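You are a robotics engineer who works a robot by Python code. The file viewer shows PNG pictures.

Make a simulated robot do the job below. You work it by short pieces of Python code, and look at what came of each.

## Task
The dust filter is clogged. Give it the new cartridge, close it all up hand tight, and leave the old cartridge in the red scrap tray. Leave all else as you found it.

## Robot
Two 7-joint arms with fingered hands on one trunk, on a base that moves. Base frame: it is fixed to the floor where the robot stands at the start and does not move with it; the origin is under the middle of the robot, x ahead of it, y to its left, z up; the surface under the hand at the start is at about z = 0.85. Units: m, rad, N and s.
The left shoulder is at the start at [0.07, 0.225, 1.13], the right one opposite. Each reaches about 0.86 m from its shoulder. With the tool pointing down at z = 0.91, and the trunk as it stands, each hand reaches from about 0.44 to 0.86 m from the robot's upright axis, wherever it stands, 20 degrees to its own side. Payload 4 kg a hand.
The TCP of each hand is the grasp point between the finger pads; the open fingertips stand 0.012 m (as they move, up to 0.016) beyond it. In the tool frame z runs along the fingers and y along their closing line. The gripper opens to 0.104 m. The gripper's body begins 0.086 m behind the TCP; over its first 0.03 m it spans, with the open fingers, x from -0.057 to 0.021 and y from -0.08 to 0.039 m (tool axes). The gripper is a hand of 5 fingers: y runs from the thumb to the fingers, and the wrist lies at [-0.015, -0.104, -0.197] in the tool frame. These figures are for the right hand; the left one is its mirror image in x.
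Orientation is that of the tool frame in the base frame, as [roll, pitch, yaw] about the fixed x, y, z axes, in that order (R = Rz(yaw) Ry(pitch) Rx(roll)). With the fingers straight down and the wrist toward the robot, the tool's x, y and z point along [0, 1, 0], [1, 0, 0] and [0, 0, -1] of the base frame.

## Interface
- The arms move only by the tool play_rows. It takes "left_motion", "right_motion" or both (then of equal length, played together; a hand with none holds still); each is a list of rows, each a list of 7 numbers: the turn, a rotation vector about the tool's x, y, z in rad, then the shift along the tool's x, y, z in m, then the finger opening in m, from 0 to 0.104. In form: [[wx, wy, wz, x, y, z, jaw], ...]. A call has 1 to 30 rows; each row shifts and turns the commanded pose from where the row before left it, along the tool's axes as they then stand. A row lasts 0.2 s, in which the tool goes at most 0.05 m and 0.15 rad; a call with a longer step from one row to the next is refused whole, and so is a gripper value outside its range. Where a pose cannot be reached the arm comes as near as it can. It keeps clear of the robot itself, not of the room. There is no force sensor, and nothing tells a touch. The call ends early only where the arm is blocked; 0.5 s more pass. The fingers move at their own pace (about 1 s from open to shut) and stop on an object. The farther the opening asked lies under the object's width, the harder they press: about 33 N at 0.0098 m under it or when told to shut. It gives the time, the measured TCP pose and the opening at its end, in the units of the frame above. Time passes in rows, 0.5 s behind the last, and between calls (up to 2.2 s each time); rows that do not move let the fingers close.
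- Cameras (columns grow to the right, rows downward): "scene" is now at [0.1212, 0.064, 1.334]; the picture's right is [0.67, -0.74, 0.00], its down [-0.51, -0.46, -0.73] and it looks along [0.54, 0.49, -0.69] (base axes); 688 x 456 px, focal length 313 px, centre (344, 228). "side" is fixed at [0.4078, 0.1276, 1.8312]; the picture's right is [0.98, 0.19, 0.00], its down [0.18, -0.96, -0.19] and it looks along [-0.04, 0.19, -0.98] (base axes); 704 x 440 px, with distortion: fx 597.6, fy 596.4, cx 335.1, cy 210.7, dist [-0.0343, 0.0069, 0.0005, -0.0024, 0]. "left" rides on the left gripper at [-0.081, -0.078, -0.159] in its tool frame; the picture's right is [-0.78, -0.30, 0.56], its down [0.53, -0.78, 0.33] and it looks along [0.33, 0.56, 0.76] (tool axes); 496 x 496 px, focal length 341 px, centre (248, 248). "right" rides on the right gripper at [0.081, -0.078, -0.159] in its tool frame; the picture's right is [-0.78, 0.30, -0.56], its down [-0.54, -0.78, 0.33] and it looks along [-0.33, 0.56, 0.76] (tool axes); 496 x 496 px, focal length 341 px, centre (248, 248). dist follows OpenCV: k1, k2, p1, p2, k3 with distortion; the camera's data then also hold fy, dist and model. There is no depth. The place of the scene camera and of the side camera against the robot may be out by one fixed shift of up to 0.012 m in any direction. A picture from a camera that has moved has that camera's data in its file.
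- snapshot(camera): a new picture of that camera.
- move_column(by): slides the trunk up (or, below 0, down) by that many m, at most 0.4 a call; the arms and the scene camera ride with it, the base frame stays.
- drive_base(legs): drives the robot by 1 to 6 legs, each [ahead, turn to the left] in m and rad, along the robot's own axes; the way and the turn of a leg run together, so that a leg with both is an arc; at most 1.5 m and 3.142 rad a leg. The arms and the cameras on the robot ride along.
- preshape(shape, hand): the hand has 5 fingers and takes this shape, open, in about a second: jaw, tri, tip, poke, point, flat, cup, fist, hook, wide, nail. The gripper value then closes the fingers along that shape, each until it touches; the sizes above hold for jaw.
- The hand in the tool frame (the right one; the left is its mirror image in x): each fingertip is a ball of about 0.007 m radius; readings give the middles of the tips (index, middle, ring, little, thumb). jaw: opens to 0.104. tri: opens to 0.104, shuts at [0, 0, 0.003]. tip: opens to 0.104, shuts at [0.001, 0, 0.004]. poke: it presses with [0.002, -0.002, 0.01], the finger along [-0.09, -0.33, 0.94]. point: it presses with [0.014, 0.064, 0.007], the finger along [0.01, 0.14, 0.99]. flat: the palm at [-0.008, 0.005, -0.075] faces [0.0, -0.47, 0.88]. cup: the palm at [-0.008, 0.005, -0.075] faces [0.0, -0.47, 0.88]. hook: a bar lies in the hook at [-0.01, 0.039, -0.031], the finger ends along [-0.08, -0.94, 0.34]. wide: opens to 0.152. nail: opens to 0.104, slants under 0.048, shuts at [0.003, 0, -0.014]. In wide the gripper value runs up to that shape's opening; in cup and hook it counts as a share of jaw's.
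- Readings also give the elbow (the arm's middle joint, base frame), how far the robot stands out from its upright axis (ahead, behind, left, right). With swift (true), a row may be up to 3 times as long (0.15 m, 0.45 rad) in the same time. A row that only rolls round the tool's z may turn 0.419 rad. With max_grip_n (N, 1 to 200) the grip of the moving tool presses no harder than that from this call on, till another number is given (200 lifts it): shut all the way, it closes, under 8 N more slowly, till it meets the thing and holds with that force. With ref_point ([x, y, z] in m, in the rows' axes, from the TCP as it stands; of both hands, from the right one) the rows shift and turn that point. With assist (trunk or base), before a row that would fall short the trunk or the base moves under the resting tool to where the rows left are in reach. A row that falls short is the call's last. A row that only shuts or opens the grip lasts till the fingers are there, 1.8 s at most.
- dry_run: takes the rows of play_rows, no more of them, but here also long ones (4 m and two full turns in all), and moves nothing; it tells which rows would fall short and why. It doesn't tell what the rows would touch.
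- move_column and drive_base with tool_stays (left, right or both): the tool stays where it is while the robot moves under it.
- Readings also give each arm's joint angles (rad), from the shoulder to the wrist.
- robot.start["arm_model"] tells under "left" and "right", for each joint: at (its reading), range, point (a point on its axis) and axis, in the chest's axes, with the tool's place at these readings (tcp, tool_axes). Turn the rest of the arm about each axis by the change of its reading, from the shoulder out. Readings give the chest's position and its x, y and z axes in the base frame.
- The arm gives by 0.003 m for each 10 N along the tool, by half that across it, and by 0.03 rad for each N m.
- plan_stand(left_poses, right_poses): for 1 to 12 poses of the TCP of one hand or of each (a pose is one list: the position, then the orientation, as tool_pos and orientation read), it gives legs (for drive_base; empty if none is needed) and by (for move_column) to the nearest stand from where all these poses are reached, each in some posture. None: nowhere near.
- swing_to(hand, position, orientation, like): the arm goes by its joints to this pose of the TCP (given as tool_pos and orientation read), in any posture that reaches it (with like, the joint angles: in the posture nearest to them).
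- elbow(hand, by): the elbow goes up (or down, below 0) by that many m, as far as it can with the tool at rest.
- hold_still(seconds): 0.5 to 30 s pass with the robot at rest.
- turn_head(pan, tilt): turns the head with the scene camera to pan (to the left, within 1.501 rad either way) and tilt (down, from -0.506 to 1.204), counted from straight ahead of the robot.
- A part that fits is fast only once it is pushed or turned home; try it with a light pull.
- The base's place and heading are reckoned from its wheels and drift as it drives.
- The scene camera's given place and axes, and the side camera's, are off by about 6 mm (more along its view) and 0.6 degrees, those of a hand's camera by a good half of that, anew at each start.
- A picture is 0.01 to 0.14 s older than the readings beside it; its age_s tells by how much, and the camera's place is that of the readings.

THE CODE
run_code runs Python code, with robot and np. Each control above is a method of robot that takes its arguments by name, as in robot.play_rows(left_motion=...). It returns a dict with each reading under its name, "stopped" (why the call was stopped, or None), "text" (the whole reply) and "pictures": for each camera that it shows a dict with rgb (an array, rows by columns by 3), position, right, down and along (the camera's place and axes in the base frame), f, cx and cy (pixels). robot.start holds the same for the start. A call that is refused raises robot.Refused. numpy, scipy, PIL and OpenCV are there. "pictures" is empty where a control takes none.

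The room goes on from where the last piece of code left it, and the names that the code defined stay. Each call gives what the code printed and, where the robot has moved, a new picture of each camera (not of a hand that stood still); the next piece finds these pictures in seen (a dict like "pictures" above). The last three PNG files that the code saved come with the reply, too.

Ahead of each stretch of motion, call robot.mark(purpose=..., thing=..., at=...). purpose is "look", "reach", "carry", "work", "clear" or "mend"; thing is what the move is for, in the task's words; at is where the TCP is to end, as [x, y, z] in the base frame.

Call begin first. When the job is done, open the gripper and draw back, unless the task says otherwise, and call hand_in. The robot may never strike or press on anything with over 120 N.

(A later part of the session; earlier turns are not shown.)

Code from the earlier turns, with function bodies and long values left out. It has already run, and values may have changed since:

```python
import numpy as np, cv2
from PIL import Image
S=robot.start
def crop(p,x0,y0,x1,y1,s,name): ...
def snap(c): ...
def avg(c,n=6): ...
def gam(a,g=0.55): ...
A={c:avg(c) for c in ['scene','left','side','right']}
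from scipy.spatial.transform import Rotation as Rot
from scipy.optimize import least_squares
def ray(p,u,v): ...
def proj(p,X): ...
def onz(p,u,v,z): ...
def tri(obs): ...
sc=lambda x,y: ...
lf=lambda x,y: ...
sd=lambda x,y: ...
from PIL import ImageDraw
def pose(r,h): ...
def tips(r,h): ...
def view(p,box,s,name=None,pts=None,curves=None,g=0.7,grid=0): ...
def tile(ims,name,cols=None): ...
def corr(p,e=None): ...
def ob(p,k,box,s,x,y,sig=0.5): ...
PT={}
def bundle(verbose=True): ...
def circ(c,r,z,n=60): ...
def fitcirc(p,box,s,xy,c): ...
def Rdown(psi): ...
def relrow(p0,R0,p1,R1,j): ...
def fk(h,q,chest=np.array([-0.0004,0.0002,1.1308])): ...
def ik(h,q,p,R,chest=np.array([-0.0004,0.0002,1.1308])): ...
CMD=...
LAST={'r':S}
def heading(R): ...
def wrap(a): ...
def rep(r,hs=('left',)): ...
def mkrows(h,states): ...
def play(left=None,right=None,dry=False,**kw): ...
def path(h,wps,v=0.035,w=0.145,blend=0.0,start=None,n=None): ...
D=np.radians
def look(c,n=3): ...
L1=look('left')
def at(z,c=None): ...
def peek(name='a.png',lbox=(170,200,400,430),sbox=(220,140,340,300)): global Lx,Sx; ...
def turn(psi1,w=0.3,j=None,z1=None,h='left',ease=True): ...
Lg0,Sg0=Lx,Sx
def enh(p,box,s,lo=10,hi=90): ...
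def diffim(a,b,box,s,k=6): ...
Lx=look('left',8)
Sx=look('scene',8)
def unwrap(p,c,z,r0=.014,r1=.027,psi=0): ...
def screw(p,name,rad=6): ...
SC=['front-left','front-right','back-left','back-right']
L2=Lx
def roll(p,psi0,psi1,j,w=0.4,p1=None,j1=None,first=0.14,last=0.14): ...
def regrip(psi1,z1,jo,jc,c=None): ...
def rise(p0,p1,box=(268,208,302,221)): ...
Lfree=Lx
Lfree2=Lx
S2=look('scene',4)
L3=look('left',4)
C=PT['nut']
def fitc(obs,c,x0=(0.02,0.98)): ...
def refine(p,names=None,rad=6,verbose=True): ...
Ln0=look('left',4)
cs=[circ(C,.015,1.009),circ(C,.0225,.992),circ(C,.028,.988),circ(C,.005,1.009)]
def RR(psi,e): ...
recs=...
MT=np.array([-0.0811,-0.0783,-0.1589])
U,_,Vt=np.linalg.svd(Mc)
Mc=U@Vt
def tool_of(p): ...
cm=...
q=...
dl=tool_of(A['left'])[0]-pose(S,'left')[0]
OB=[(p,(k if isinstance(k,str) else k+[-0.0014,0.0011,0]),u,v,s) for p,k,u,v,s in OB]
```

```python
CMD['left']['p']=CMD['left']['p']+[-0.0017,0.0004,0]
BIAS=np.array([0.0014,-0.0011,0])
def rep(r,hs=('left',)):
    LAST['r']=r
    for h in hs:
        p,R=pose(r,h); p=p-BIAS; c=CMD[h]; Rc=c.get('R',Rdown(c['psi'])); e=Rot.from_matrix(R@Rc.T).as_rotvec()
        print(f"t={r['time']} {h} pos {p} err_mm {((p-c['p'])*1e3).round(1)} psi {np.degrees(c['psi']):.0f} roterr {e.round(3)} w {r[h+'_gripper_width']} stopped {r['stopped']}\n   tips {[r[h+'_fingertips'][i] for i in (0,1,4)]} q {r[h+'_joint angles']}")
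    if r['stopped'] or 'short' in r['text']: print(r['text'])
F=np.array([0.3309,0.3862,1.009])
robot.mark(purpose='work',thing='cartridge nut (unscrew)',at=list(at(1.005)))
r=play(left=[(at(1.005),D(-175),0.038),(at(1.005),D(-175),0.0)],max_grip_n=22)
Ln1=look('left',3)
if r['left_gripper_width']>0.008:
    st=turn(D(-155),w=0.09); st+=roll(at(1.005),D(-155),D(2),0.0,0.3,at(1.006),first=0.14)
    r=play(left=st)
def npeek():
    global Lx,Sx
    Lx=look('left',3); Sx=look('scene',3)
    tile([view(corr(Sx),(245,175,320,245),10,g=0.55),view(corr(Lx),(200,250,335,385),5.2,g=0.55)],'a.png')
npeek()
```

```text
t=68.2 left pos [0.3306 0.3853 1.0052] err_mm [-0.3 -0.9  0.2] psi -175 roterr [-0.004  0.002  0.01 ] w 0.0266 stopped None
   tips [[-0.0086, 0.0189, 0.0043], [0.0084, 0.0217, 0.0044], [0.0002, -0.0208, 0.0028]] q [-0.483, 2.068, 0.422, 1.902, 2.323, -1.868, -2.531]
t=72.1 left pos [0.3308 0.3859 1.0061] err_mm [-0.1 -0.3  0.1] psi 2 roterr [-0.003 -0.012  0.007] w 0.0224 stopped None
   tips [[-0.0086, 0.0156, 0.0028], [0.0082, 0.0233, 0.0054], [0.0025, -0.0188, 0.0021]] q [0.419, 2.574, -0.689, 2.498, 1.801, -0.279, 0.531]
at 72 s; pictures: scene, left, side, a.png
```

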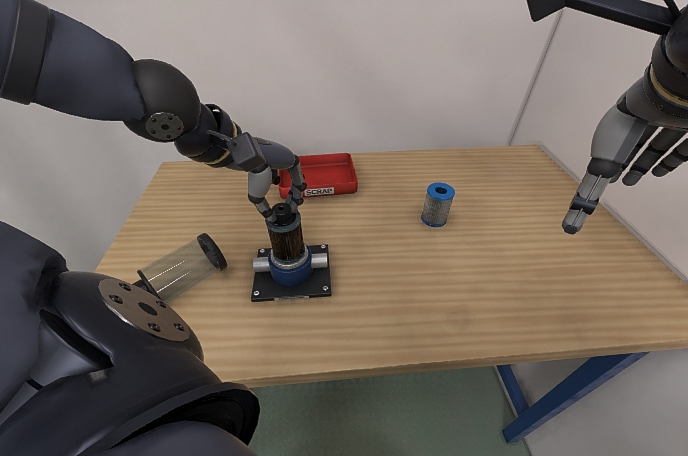

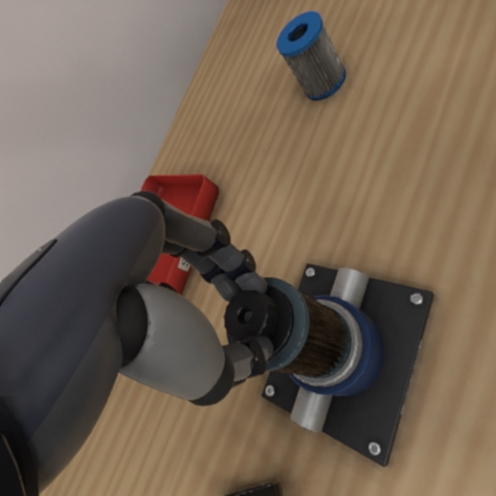

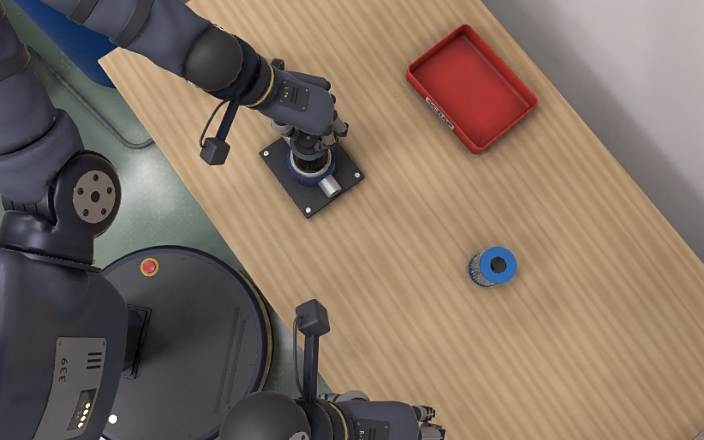

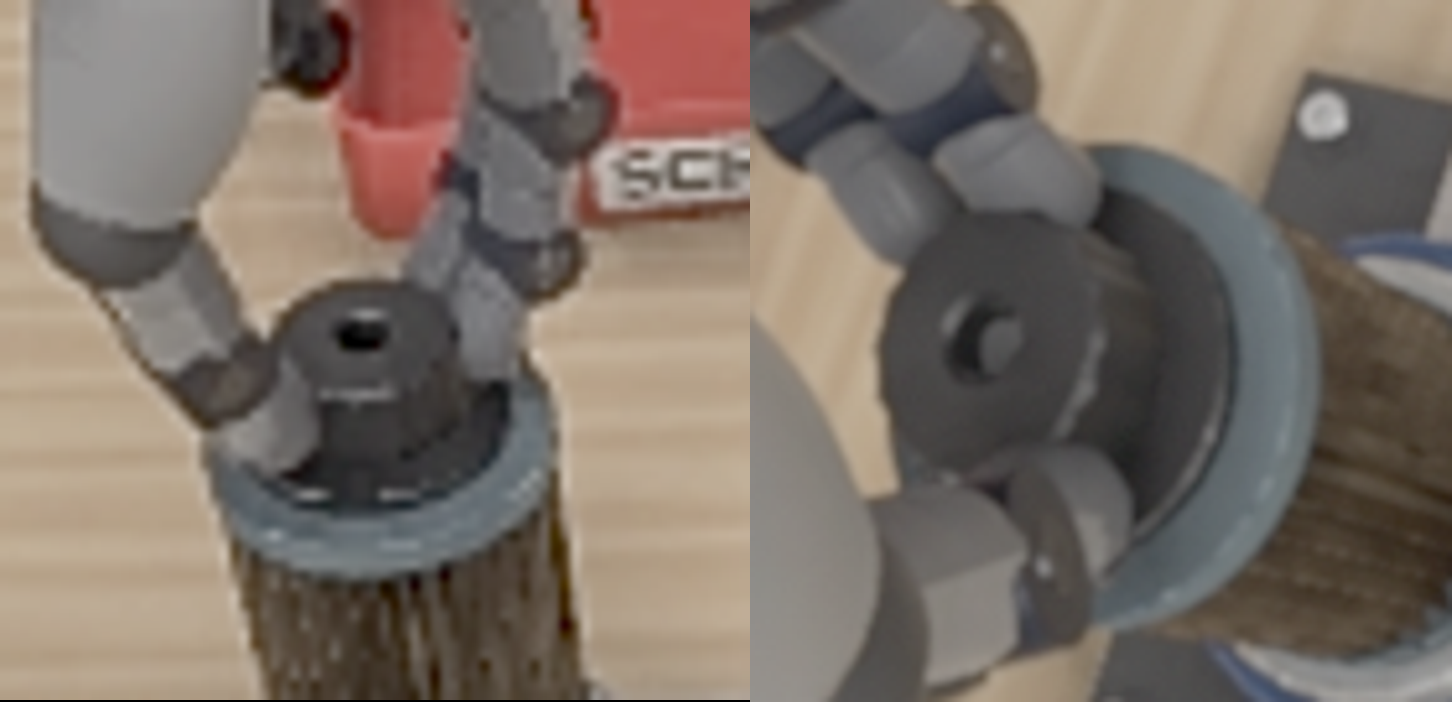

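```python
def nutview(p,g=0.45):
    q,t,R=refine(p)
    cs=[circ(F,.005,1.009,24),circ(F,.0225,.992),circ(F,.028,.988),circ(F,.003,1.004,16)]
    return view(q,(215,270,320,375),7,curves=cs,g=g)
Ln2=look('left',6)
tile([nutview(Ln1),nutview(Ln2)],'a.png')
def rise2(p0,p1,r,z0,zs=np.arange(-.003,.014,.0001),th=np.radians(np.arange(205,285,3.)),hh=0.004):
    def prof(p,dz):
        g=cv2.GaussianBlur(p['rgb'].astype(np.float32).mean(2),(0,0),0.7)
        X=np.array([[F[0]+r*np.cos(t),F[1]+r*np.sin(t),z0+dz+h] for h in np.arange(-hh,hh+1e-4,.0005) for t in th])
        uv=(proj(corr(p),X)-0.5).astype(np.float32); v=cv2.remap(g,uv[None,:,0],uv[None,:,1],cv2.INTER_CUBIC).reshape(-1,len(th)); v=v-v.mean(0); return v/np.linalg.norm(v)
    r0=prof(p0,0); s=[(r0*prof(p1,z)).sum() for z in zs]; return round(float(zs[int(np.argmax(s))])*1e3,1),round(float(max(s)),2)
print('hole',rise2(S2,Sx,0.001,1.009),'flange',rise2(S2,Sx,0.0225,0.992),'cart',rise2(S2,Sx,0.028,0.983))
tile([view(corr(S2),(258,195,308,240),14,g=0.55),view(corr(Sx),(258,195,308,240),14,g=0.55)],'b.png')
```

```text
screws ['front-left', 'front-right', 'back-left', 'back-right'] shift mm [-0.1 -0.6 -0. ] rot [-0.0002 -0.0004  0.0007] TCP [0.3301 0.3851 1.0051] cost 3.9
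screws ['front-left', 'front-right', 'back-right'] shift mm [ 0.1  1.5 -0.2] rot [ 0.      0.0033 -0.0019] TCP [0.332  0.3864 1.0061] cost 35.5
hole (-0.8, 0.97) flange (0.9, 0.95) cart (-0.0, 0.98)
at 72 s; pictures: a.png, b.png
```

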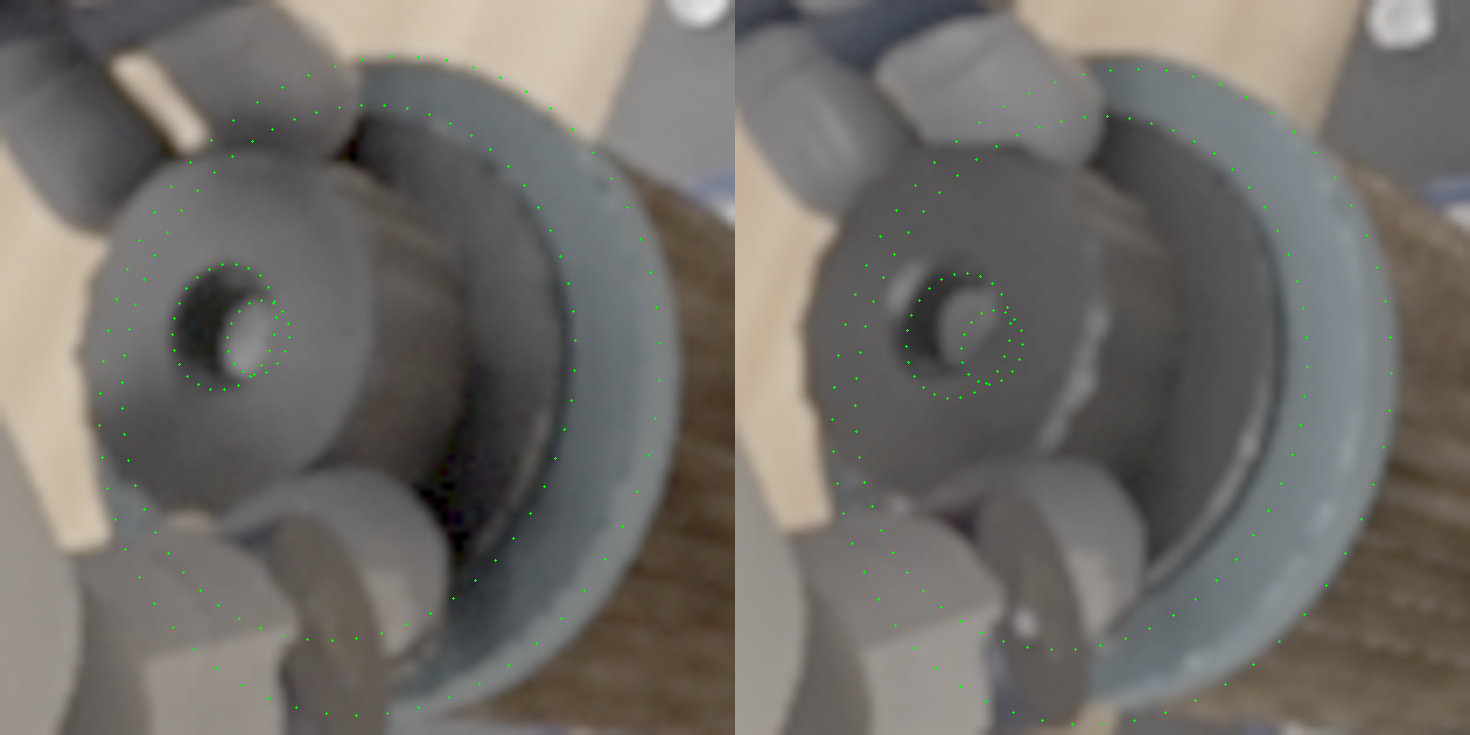

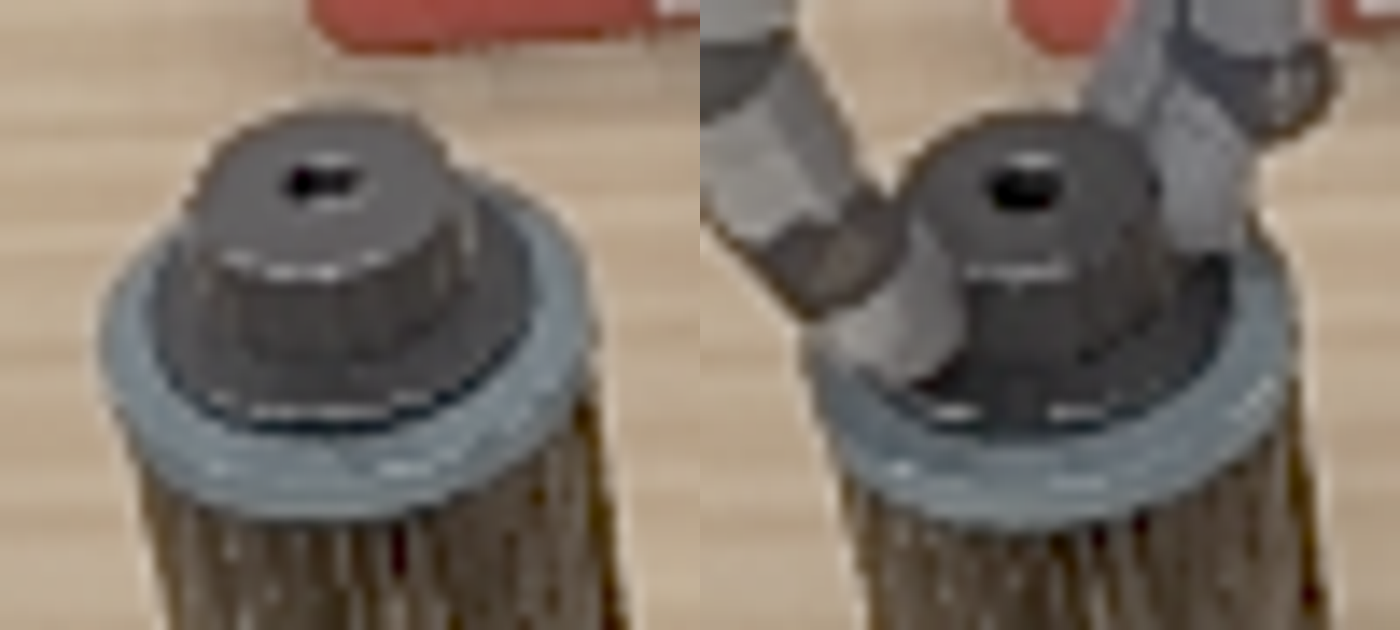

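```python
r=play(left=regrip(D(-180),1.0065,0.043,0.0),max_grip_n=15)
if not r['stopped']:
    r=play(left=roll(at(1.0065),D(-180),D(-2),0.0,0.32,at(1.009)))
npeek(); print('hole',rise2(S2,Sx,0.001,1.009),'flange',rise2(S2,Sx,0.0225,0.992),'cart',rise2(S2,Sx,0.028,0.983))
tile([view(Ln2,(215,270,320,375),7,g=0.45),view(Lx,(215,270,320,375),7,g=0.45)],'b.png')
```

```text
t=77.8 left pos [0.3304 0.3856 1.0067] err_mm [-0.5 -0.6  0.2] psi -180 roterr [-0.004  0.001  0.007] w 0.0186 stopped None
   tips [[-0.0085, 0.0162, 0.0046], [0.0084, 0.0173, 0.0037], [-0.0002, -0.02, 0.0031]] q [2.459, 1.183, -2.407, 1.915, 2.238, -2.014, -2.482]
t=80.5 left pos [0.3308 0.3876 1.0088] err_mm [-0.1  1.4 -0.2] psi -2 roterr [-0.005 -0.008  0.012] w 0.0163 stopped None
   tips [[-0.0105, 0.0157, 0.0047], [0.0088, 0.0165, 0.0044], [0.0006, -0.0187, 0.0028]] q [2.349, 1.977, -1.826, 2.471, 1.447, -1.515, 0.49]
hole (1.7, 0.86) flange (0.5, 0.91) cart (-0.0, 0.99)
at 80 s; pictures: scene, left, side, a.png, b.png
```

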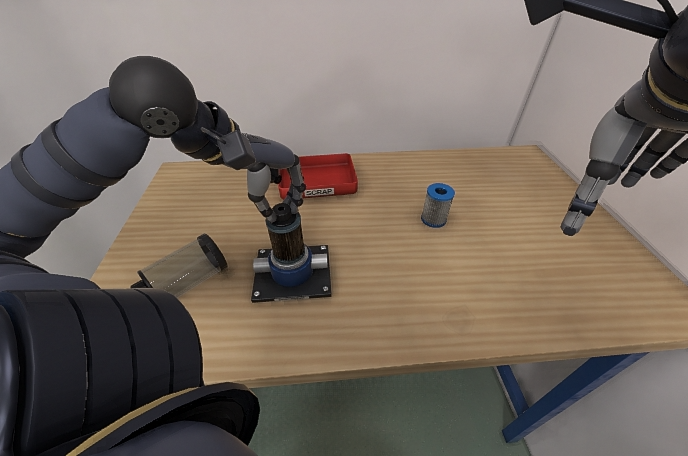

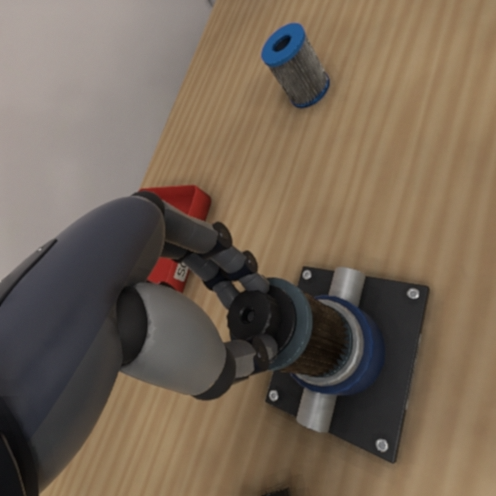

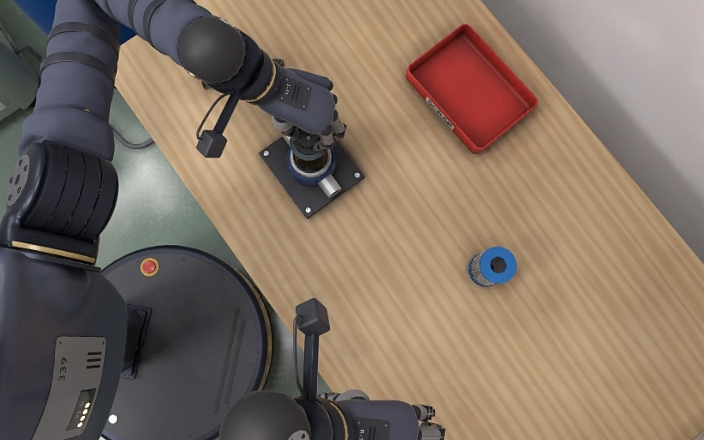

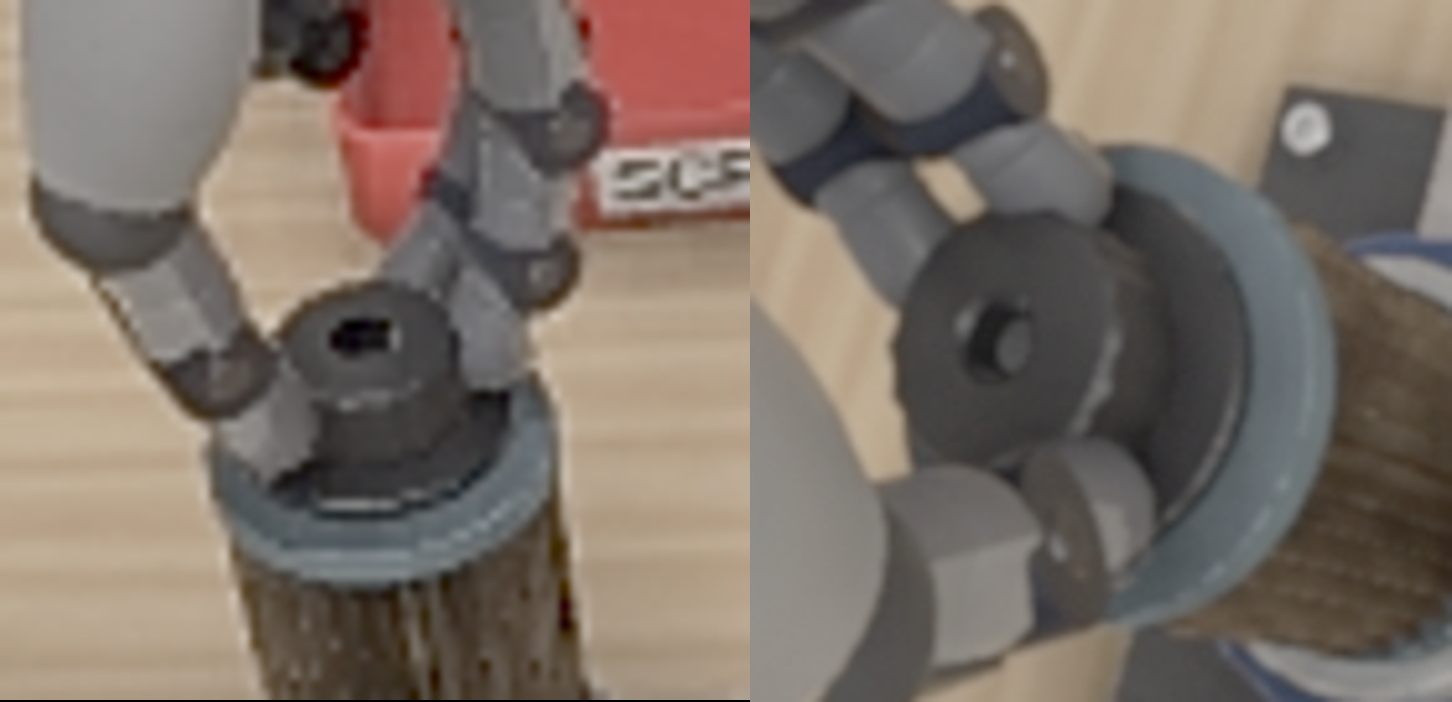

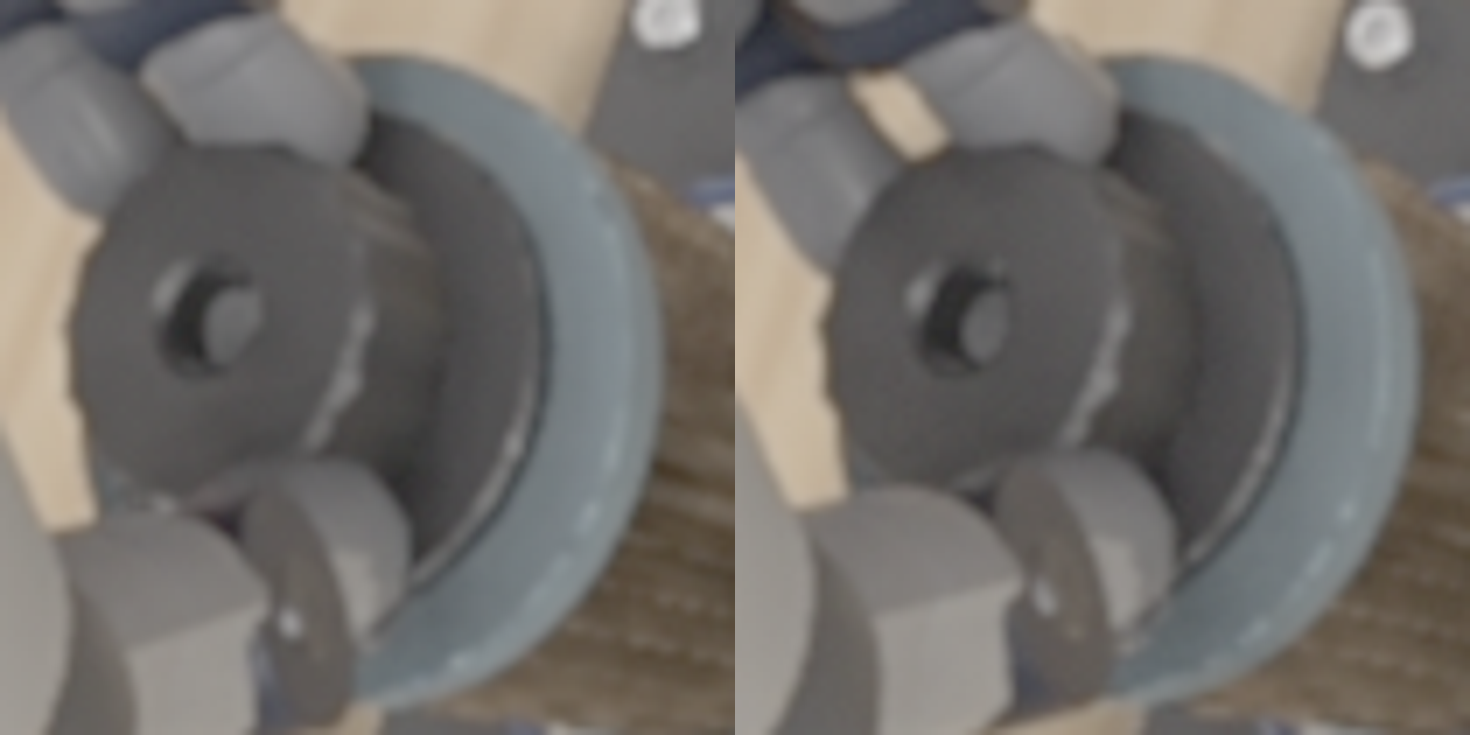

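```python
Ln3=Lx; Sn3=Sx
r=play(left=regrip(D(-180),1.0065,0.043,0.0),max_grip_n=15)
La=look('left',6)
r=play(left=turn(D(-166),w=0.09))
Lb=look('left',6)
def unw(p,z,r0=.009,r1=.019,lo=10,hi=80,c=None):
    q,t,R=refine(p,verbose=False); c=F if c is None else c
    th=np.radians(np.arange(0,360,0.25)); rs=np.linspace(r1,r0,140)
    X=np.stack([c[0]+np.outer(rs,np.cos(th)),c[1]+np.outer(rs,np.sin(th)),np.full((len(rs),len(th)),z)],-1)
    uv=proj(q,X.reshape(-1,3)).reshape(len(rs),len(th),2).astype(np.float32)-0.5
    a=cv2.remap(p['rgb'],uv[...,0],uv[...,1],cv2.INTER_CUBIC).astype(float)
    im=Image.fromarray((np.clip((a-lo)/(hi-lo),0,1)*255).astype(np.uint8)); d=ImageDraw.Draw(im)
    for k in range(0,360,30): d.line([(k*4,0),(k*4,10)],fill='yellow'); d.text((k*4+2,8),str(k),fill='yellow')
    return im
tile([unw(p,1.008) for p in (Ln0,Ln1,Ln2,Ln3,La,Lb)],'a.png',1)
tile([enh(p,(215,275,305,365),7,10,90) for p in (Ln1,La,Lb)],'b.png')
```

```text
t=85.9 left pos [0.3313 0.385  1.006 ] err_mm [ 0.4 -1.2 -0.5] psi -180 roterr [-0.     0.003  0.007] w 0.0224 stopped None
   tips [[-0.009, 0.0171, 0.0044], [0.0088, 0.0152, 0.0032], [-0.0001, -0.0202, 0.0035]] q [2.456, 1.18, -2.409, 1.913, 2.238, -2.011, -2.48]
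t=87.0 left pos [0.3315 0.3852 1.006 ] err_mm [ 0.6 -1.  -0.5] psi -166 roterr [-0.002  0.006  0.006] w 0.0223 stopped None
   tips [[-0.009, 0.0171, 0.0044], [0.009, 0.0152, 0.0031], [0.0002, -0.0203, 0.0031]] q [2.386, 1.253, -2.313, 1.869, 2.288, -2.0, -2.265]
at 87 s; pictures: scene, left, side, a.png, b.png
```

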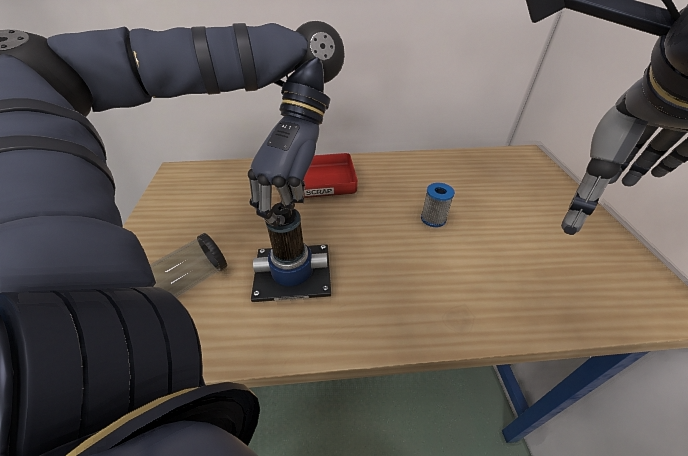

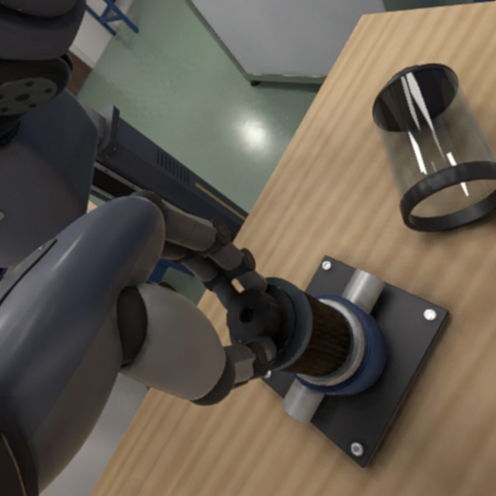

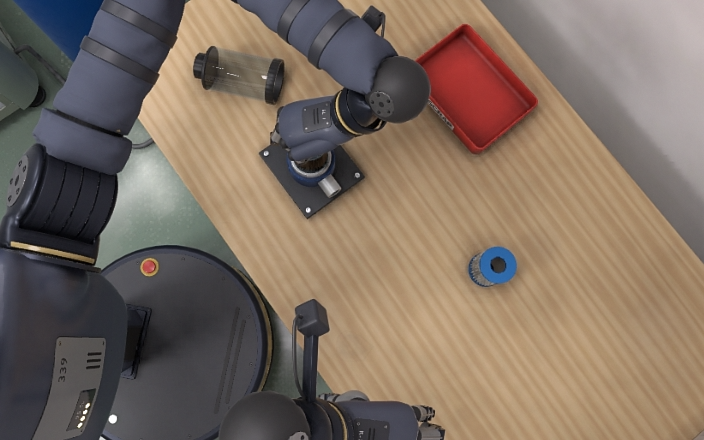

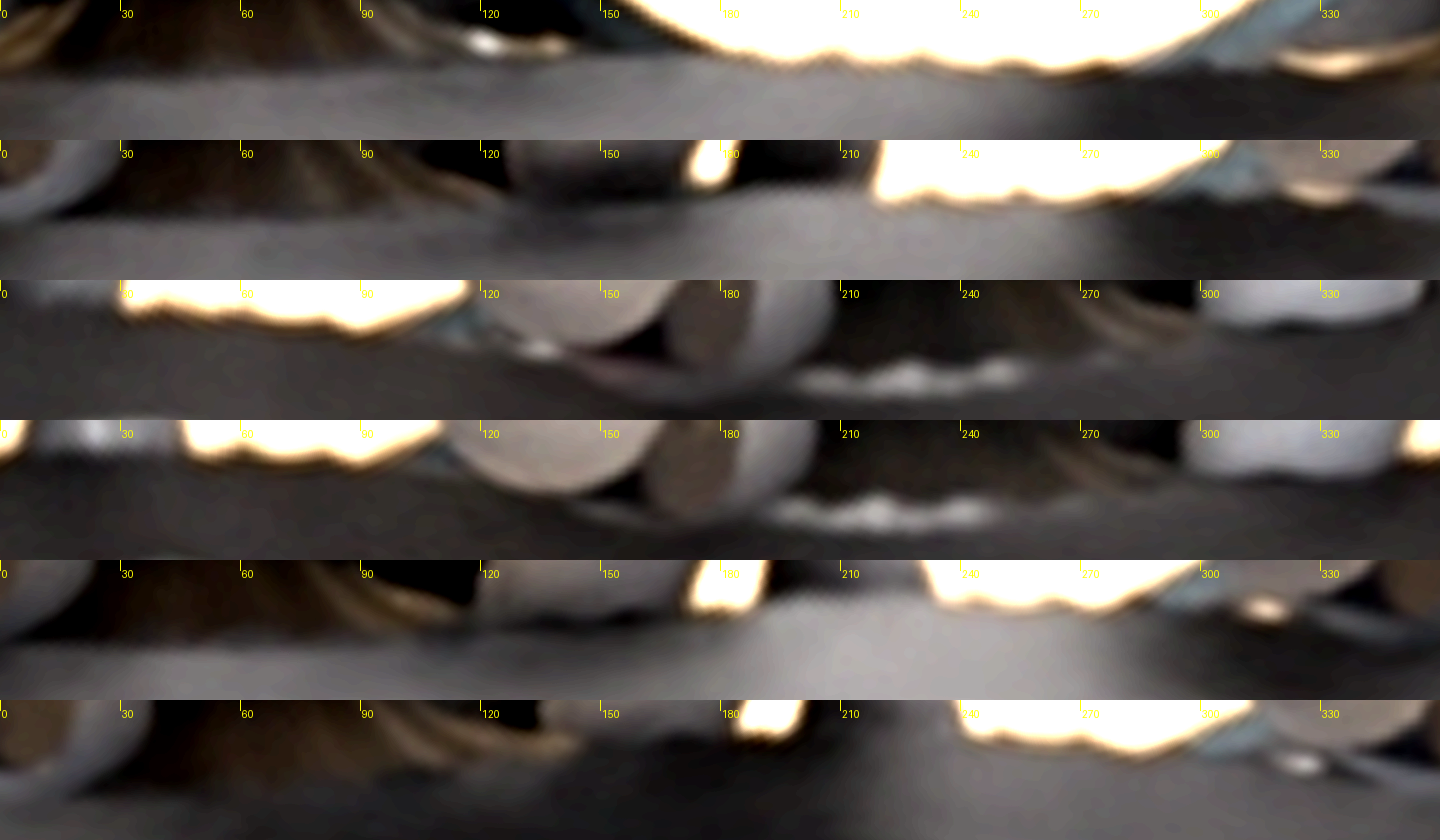

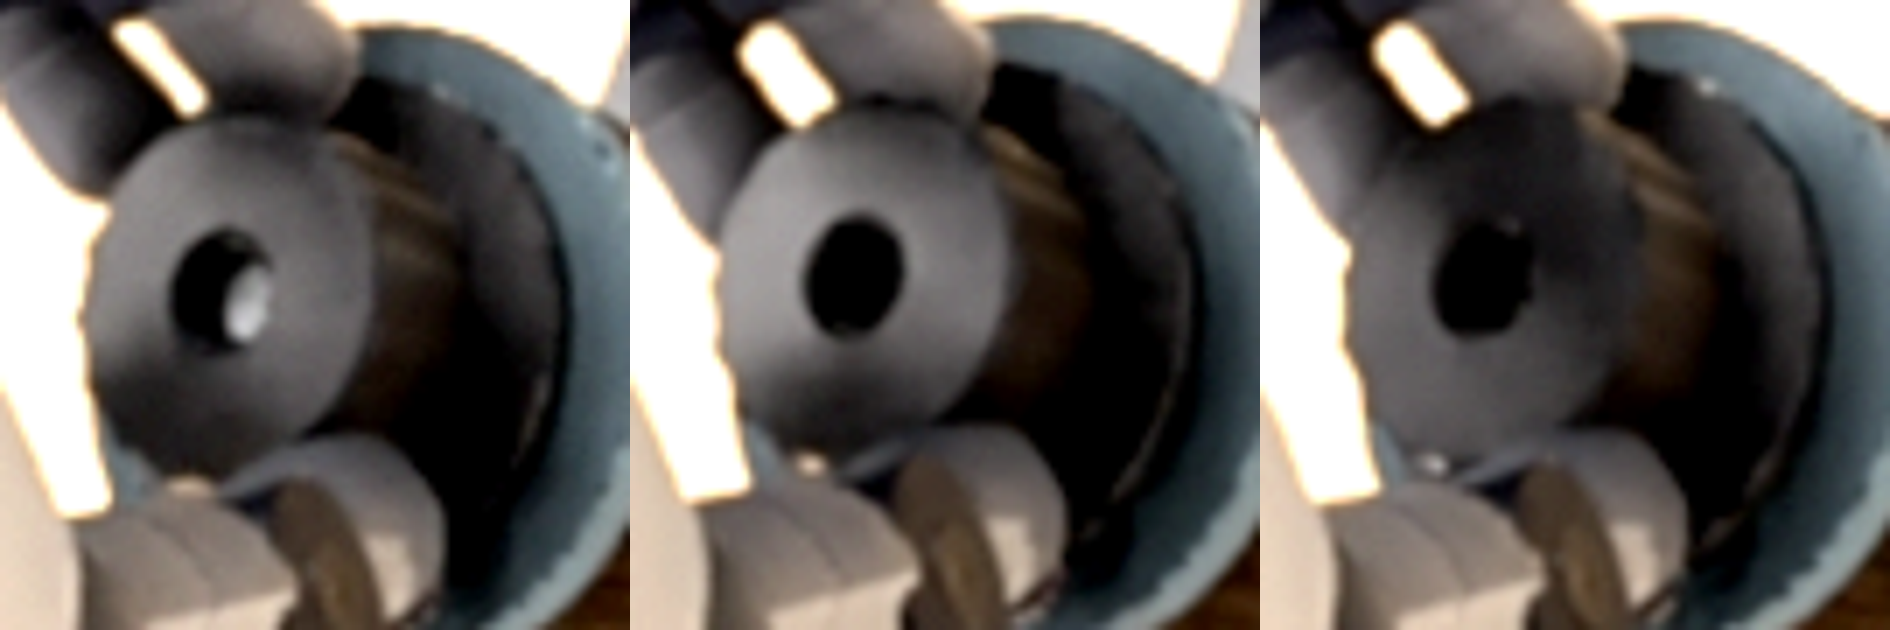

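```python
r=play(left=roll(at(1.0065),D(-166),D(-2),0.0,0.34,at(1.010)))
npeek(); print('hole',rise2(S2,Sx,0.001,1.009),'flange',rise2(S2,Sx,0.0225,0.992),'cart',rise2(S2,Sx,0.028,0.983))
tile([view(Ln3,(215,270,320,375),7,g=0.45),view(Lx,(215,270,320,375),7,g=0.45)],'b.png')
```

```text
t=89.4 left pos [0.3327 0.3857 1.0084] err_mm [ 1.8 -0.5 -1.6] psi -2 roterr [-0.01  -0.008  0.008] w 0.0199 stopped None
   tips [[-0.0094, 0.0162, 0.0038], [0.009, 0.0152, 0.0031], [0.0006, -0.0192, 0.0035]] q [2.299, 1.963, -1.775, 2.463, 1.466, -1.499, 0.49]
hole (1.4, 0.95) flange (1.6, 0.95) cart (-0.1, 0.99)
at 89 s; pictures: scene, left, side, a.png, b.png
```

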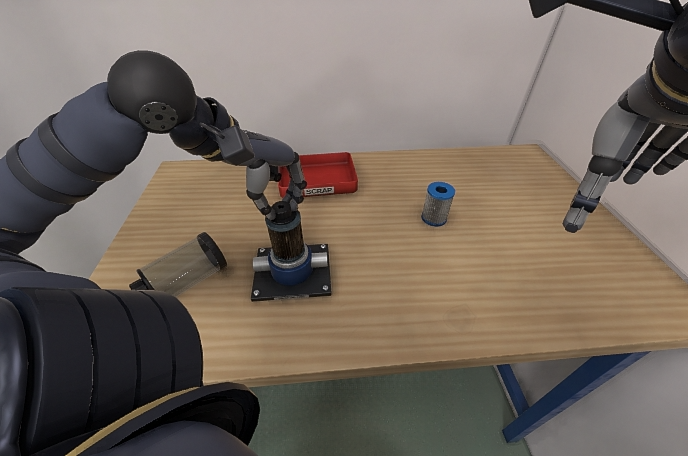

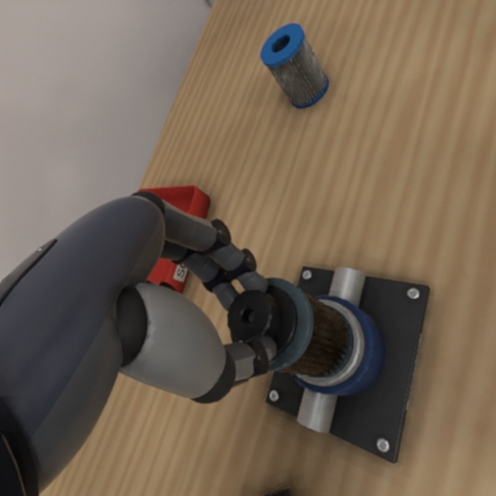

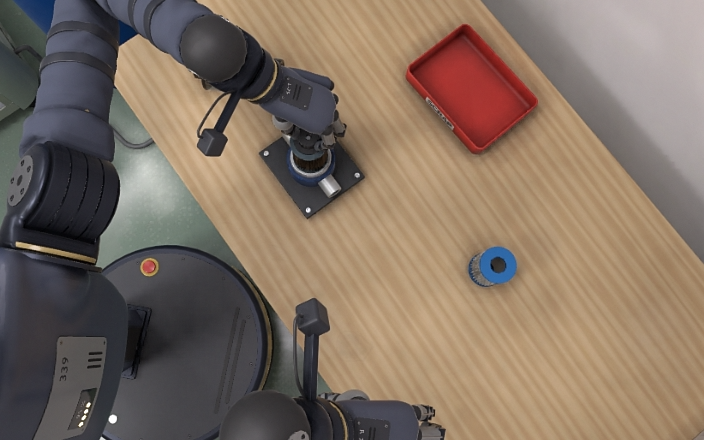

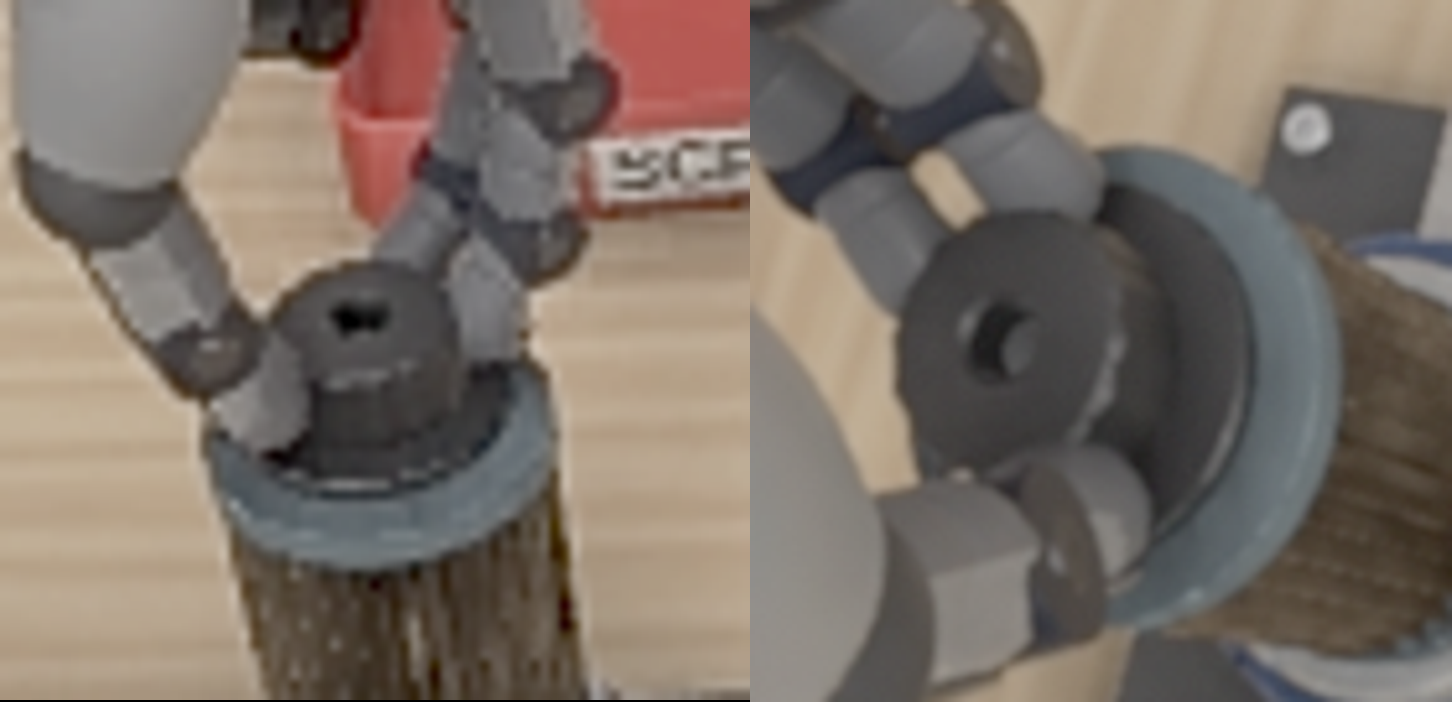

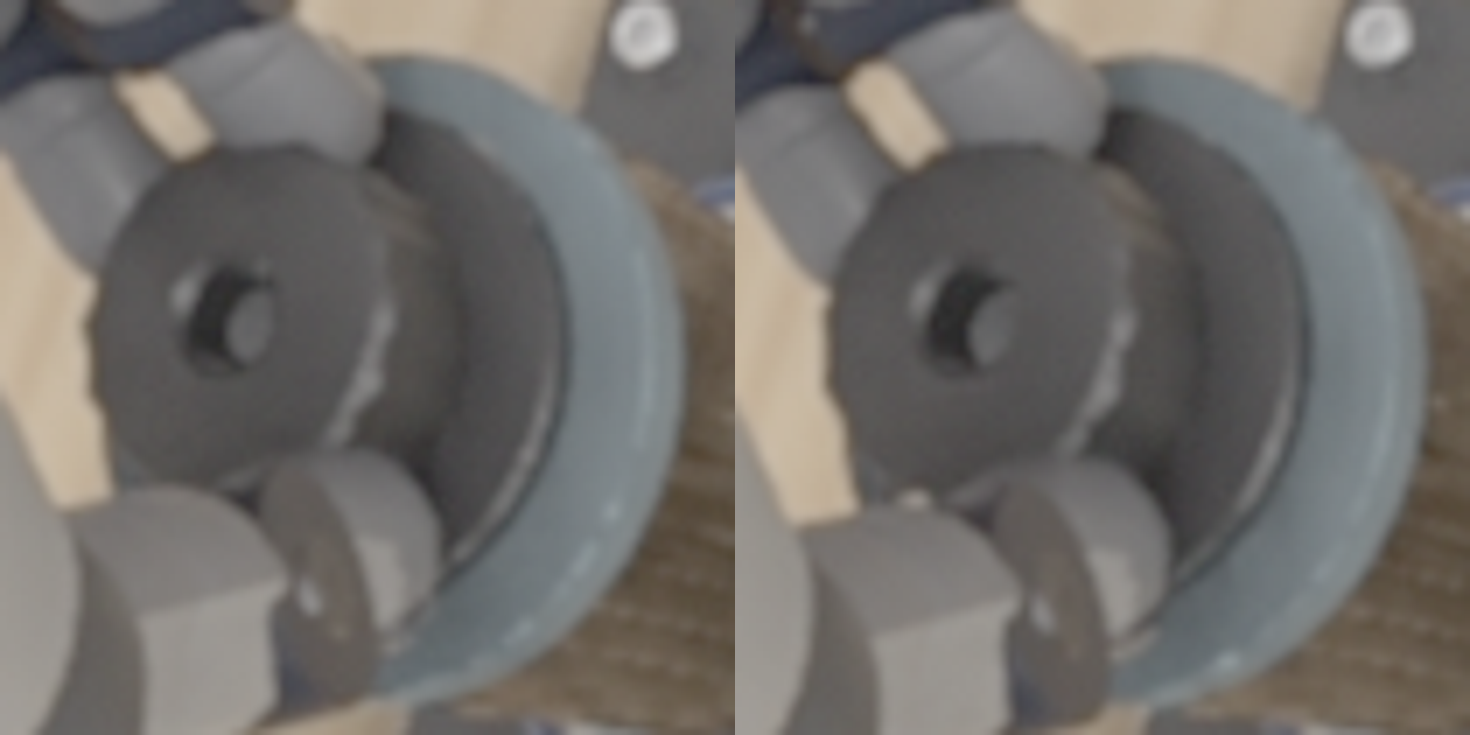

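```python
NT=1.5
def nutstroke(z0,lift=0.0035,g=12):
    global NT
    r=play(left=regrip(D(-180),z0,0.043,0.0),max_grip_n=g)
    if r['stopped'] or r['left_gripper_width']<0.008: return None
    r=play(left=roll(at(z0),D(-180),D(-2),0.0,0.36,at(z0+lift))); NT+=0.5
    npeek(); a,b=rise2(S2,Sx,0.001,1.009),rise2(S2,Sx,0.0225,0.992); print('turns',NT,'hole',a,'flange',b)
    return (a[0]+b[0])/2
Ln4=Lx
h=nutstroke(1.0068)
tile([view(Ln4,(215,270,320,375),7,g=0.45),view(Lx,(215,270,320,375),7,g=0.45)],'b.png')
```

```text
t=94.2 left pos [0.3304 0.3851 1.0068] err_mm [-0.5 -1.1  0. ] psi -180 roterr [-0.001  0.003  0.006] w 0.0271 stopped None
   tips [[-0.0077, 0.0186, 0.0042], [0.0085, 0.0219, 0.0038], [-0.0003, -0.0201, 0.0029]] q [2.438, 1.189, -2.388, 1.913, 2.232, -2.016, -2.477]
t=96.7 left pos [0.33   0.3863 1.0076] err_mm [-0.9  0.1 -2.7] psi -2 roterr [-0.009 -0.     0.012] w 0.0225 stopped None
   tips [[-0.0088, 0.0174, 0.0038], [0.0084, 0.0186, 0.0032], [0.0009, -0.0187, 0.0031]] q [2.33, 1.965, -1.803, 2.463, 1.463, -1.515, 0.492]
turns 2.0 hole (1.6, 0.92) flange (2.5, 0.93)
at 97 s; pictures: scene, side, a.png, b.png
```

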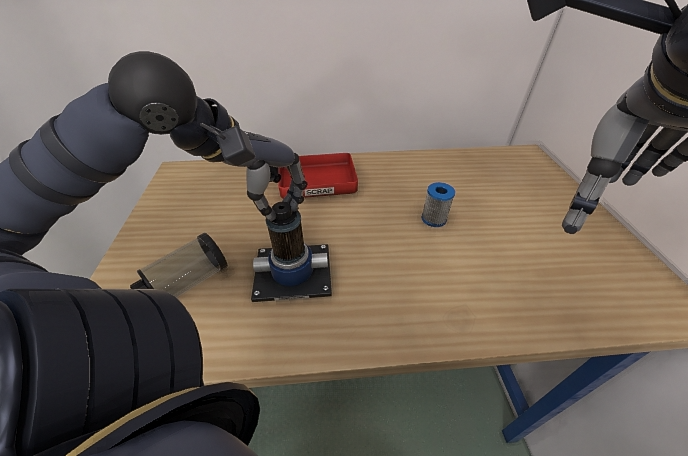

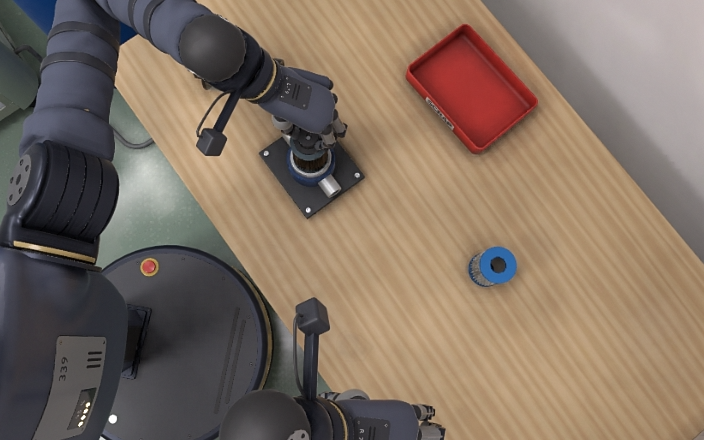

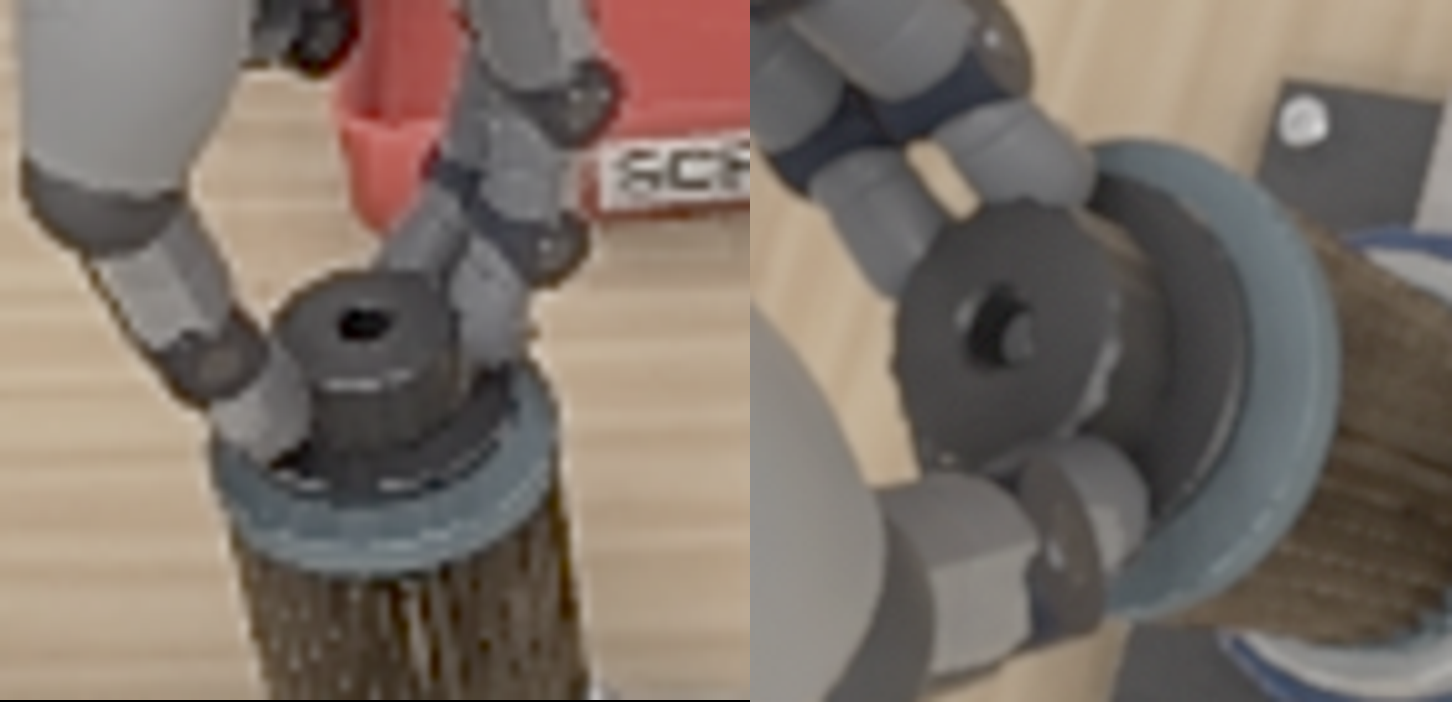

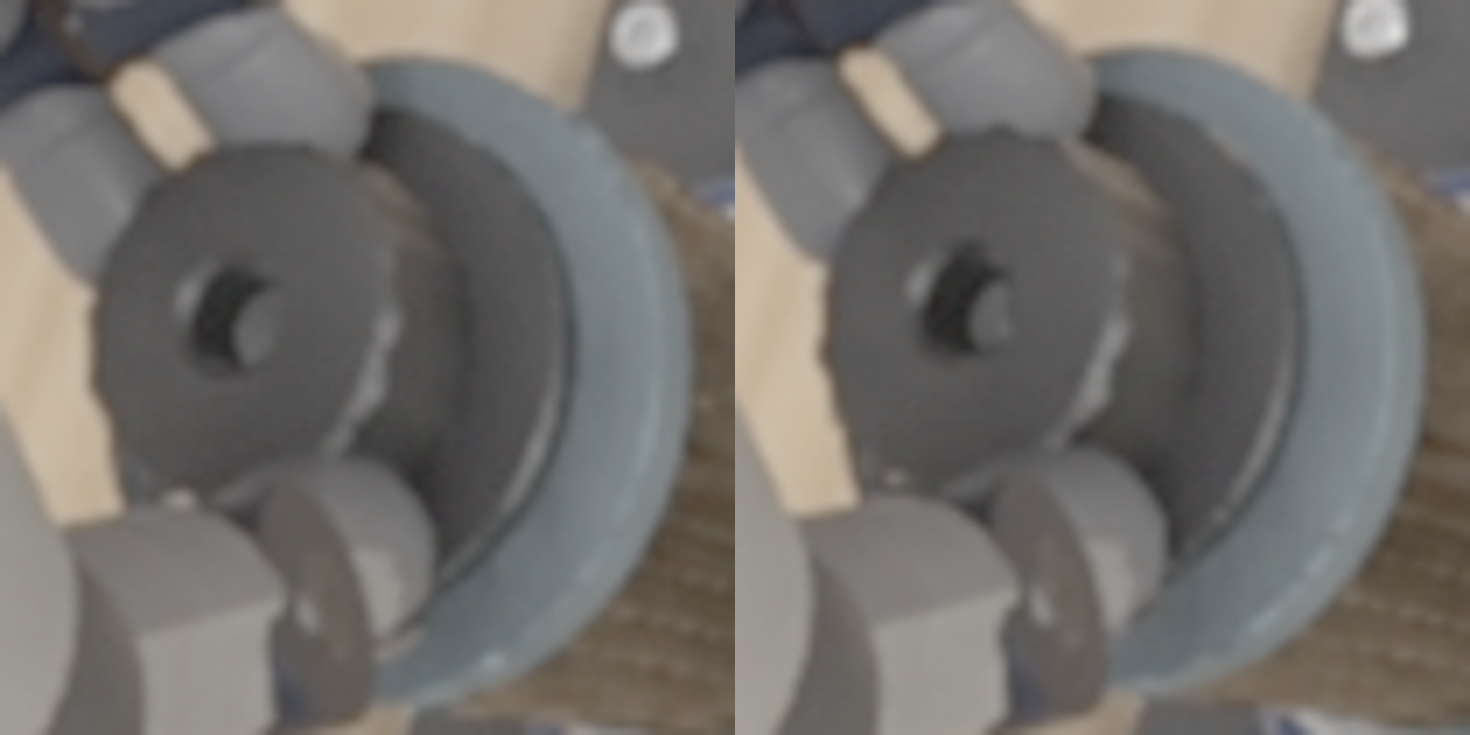

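```python
Ln4=Lx
h=nutstroke(1.0073)
tile([view(Ln4,(215,270,320,375),7,g=0.45),view(Lx,(215,270,320,375),7,g=0.45)],'b.png')
```

```text
t=101.5 left pos [0.3322 0.3871 1.009 ] err_mm [1.3 0.9 1.7] psi -180 roterr [-0.004  0.005  0.003] w 0.0226 stopped None
   tips [[-0.0097, 0.0189, 0.0045], [0.0093, 0.0165, 0.003], [-0.0001, -0.0201, 0.003]] q [2.438, 1.185, -2.386, 1.908, 2.234, -2.021, -2.482]
t=104.0 left pos [0.3318 0.3854 1.0093] err_mm [ 0.9 -0.8 -1.5] psi -2 roterr [ 0.002 -0.003  0.002] w 0.0228 stopped None
   tips [[-0.0093, 0.0165, 0.004], [0.0093, 0.0165, 0.003], [0.0014, -0.0196, 0.0024]] q [2.325, 1.958, -1.798, 2.466, 1.461, -1.513, 0.489]
turns 2.5 hole (2.2, 0.93) flange (3.4, 0.94)
at 104 s; pictures: scene, side, a.png, b.png
```

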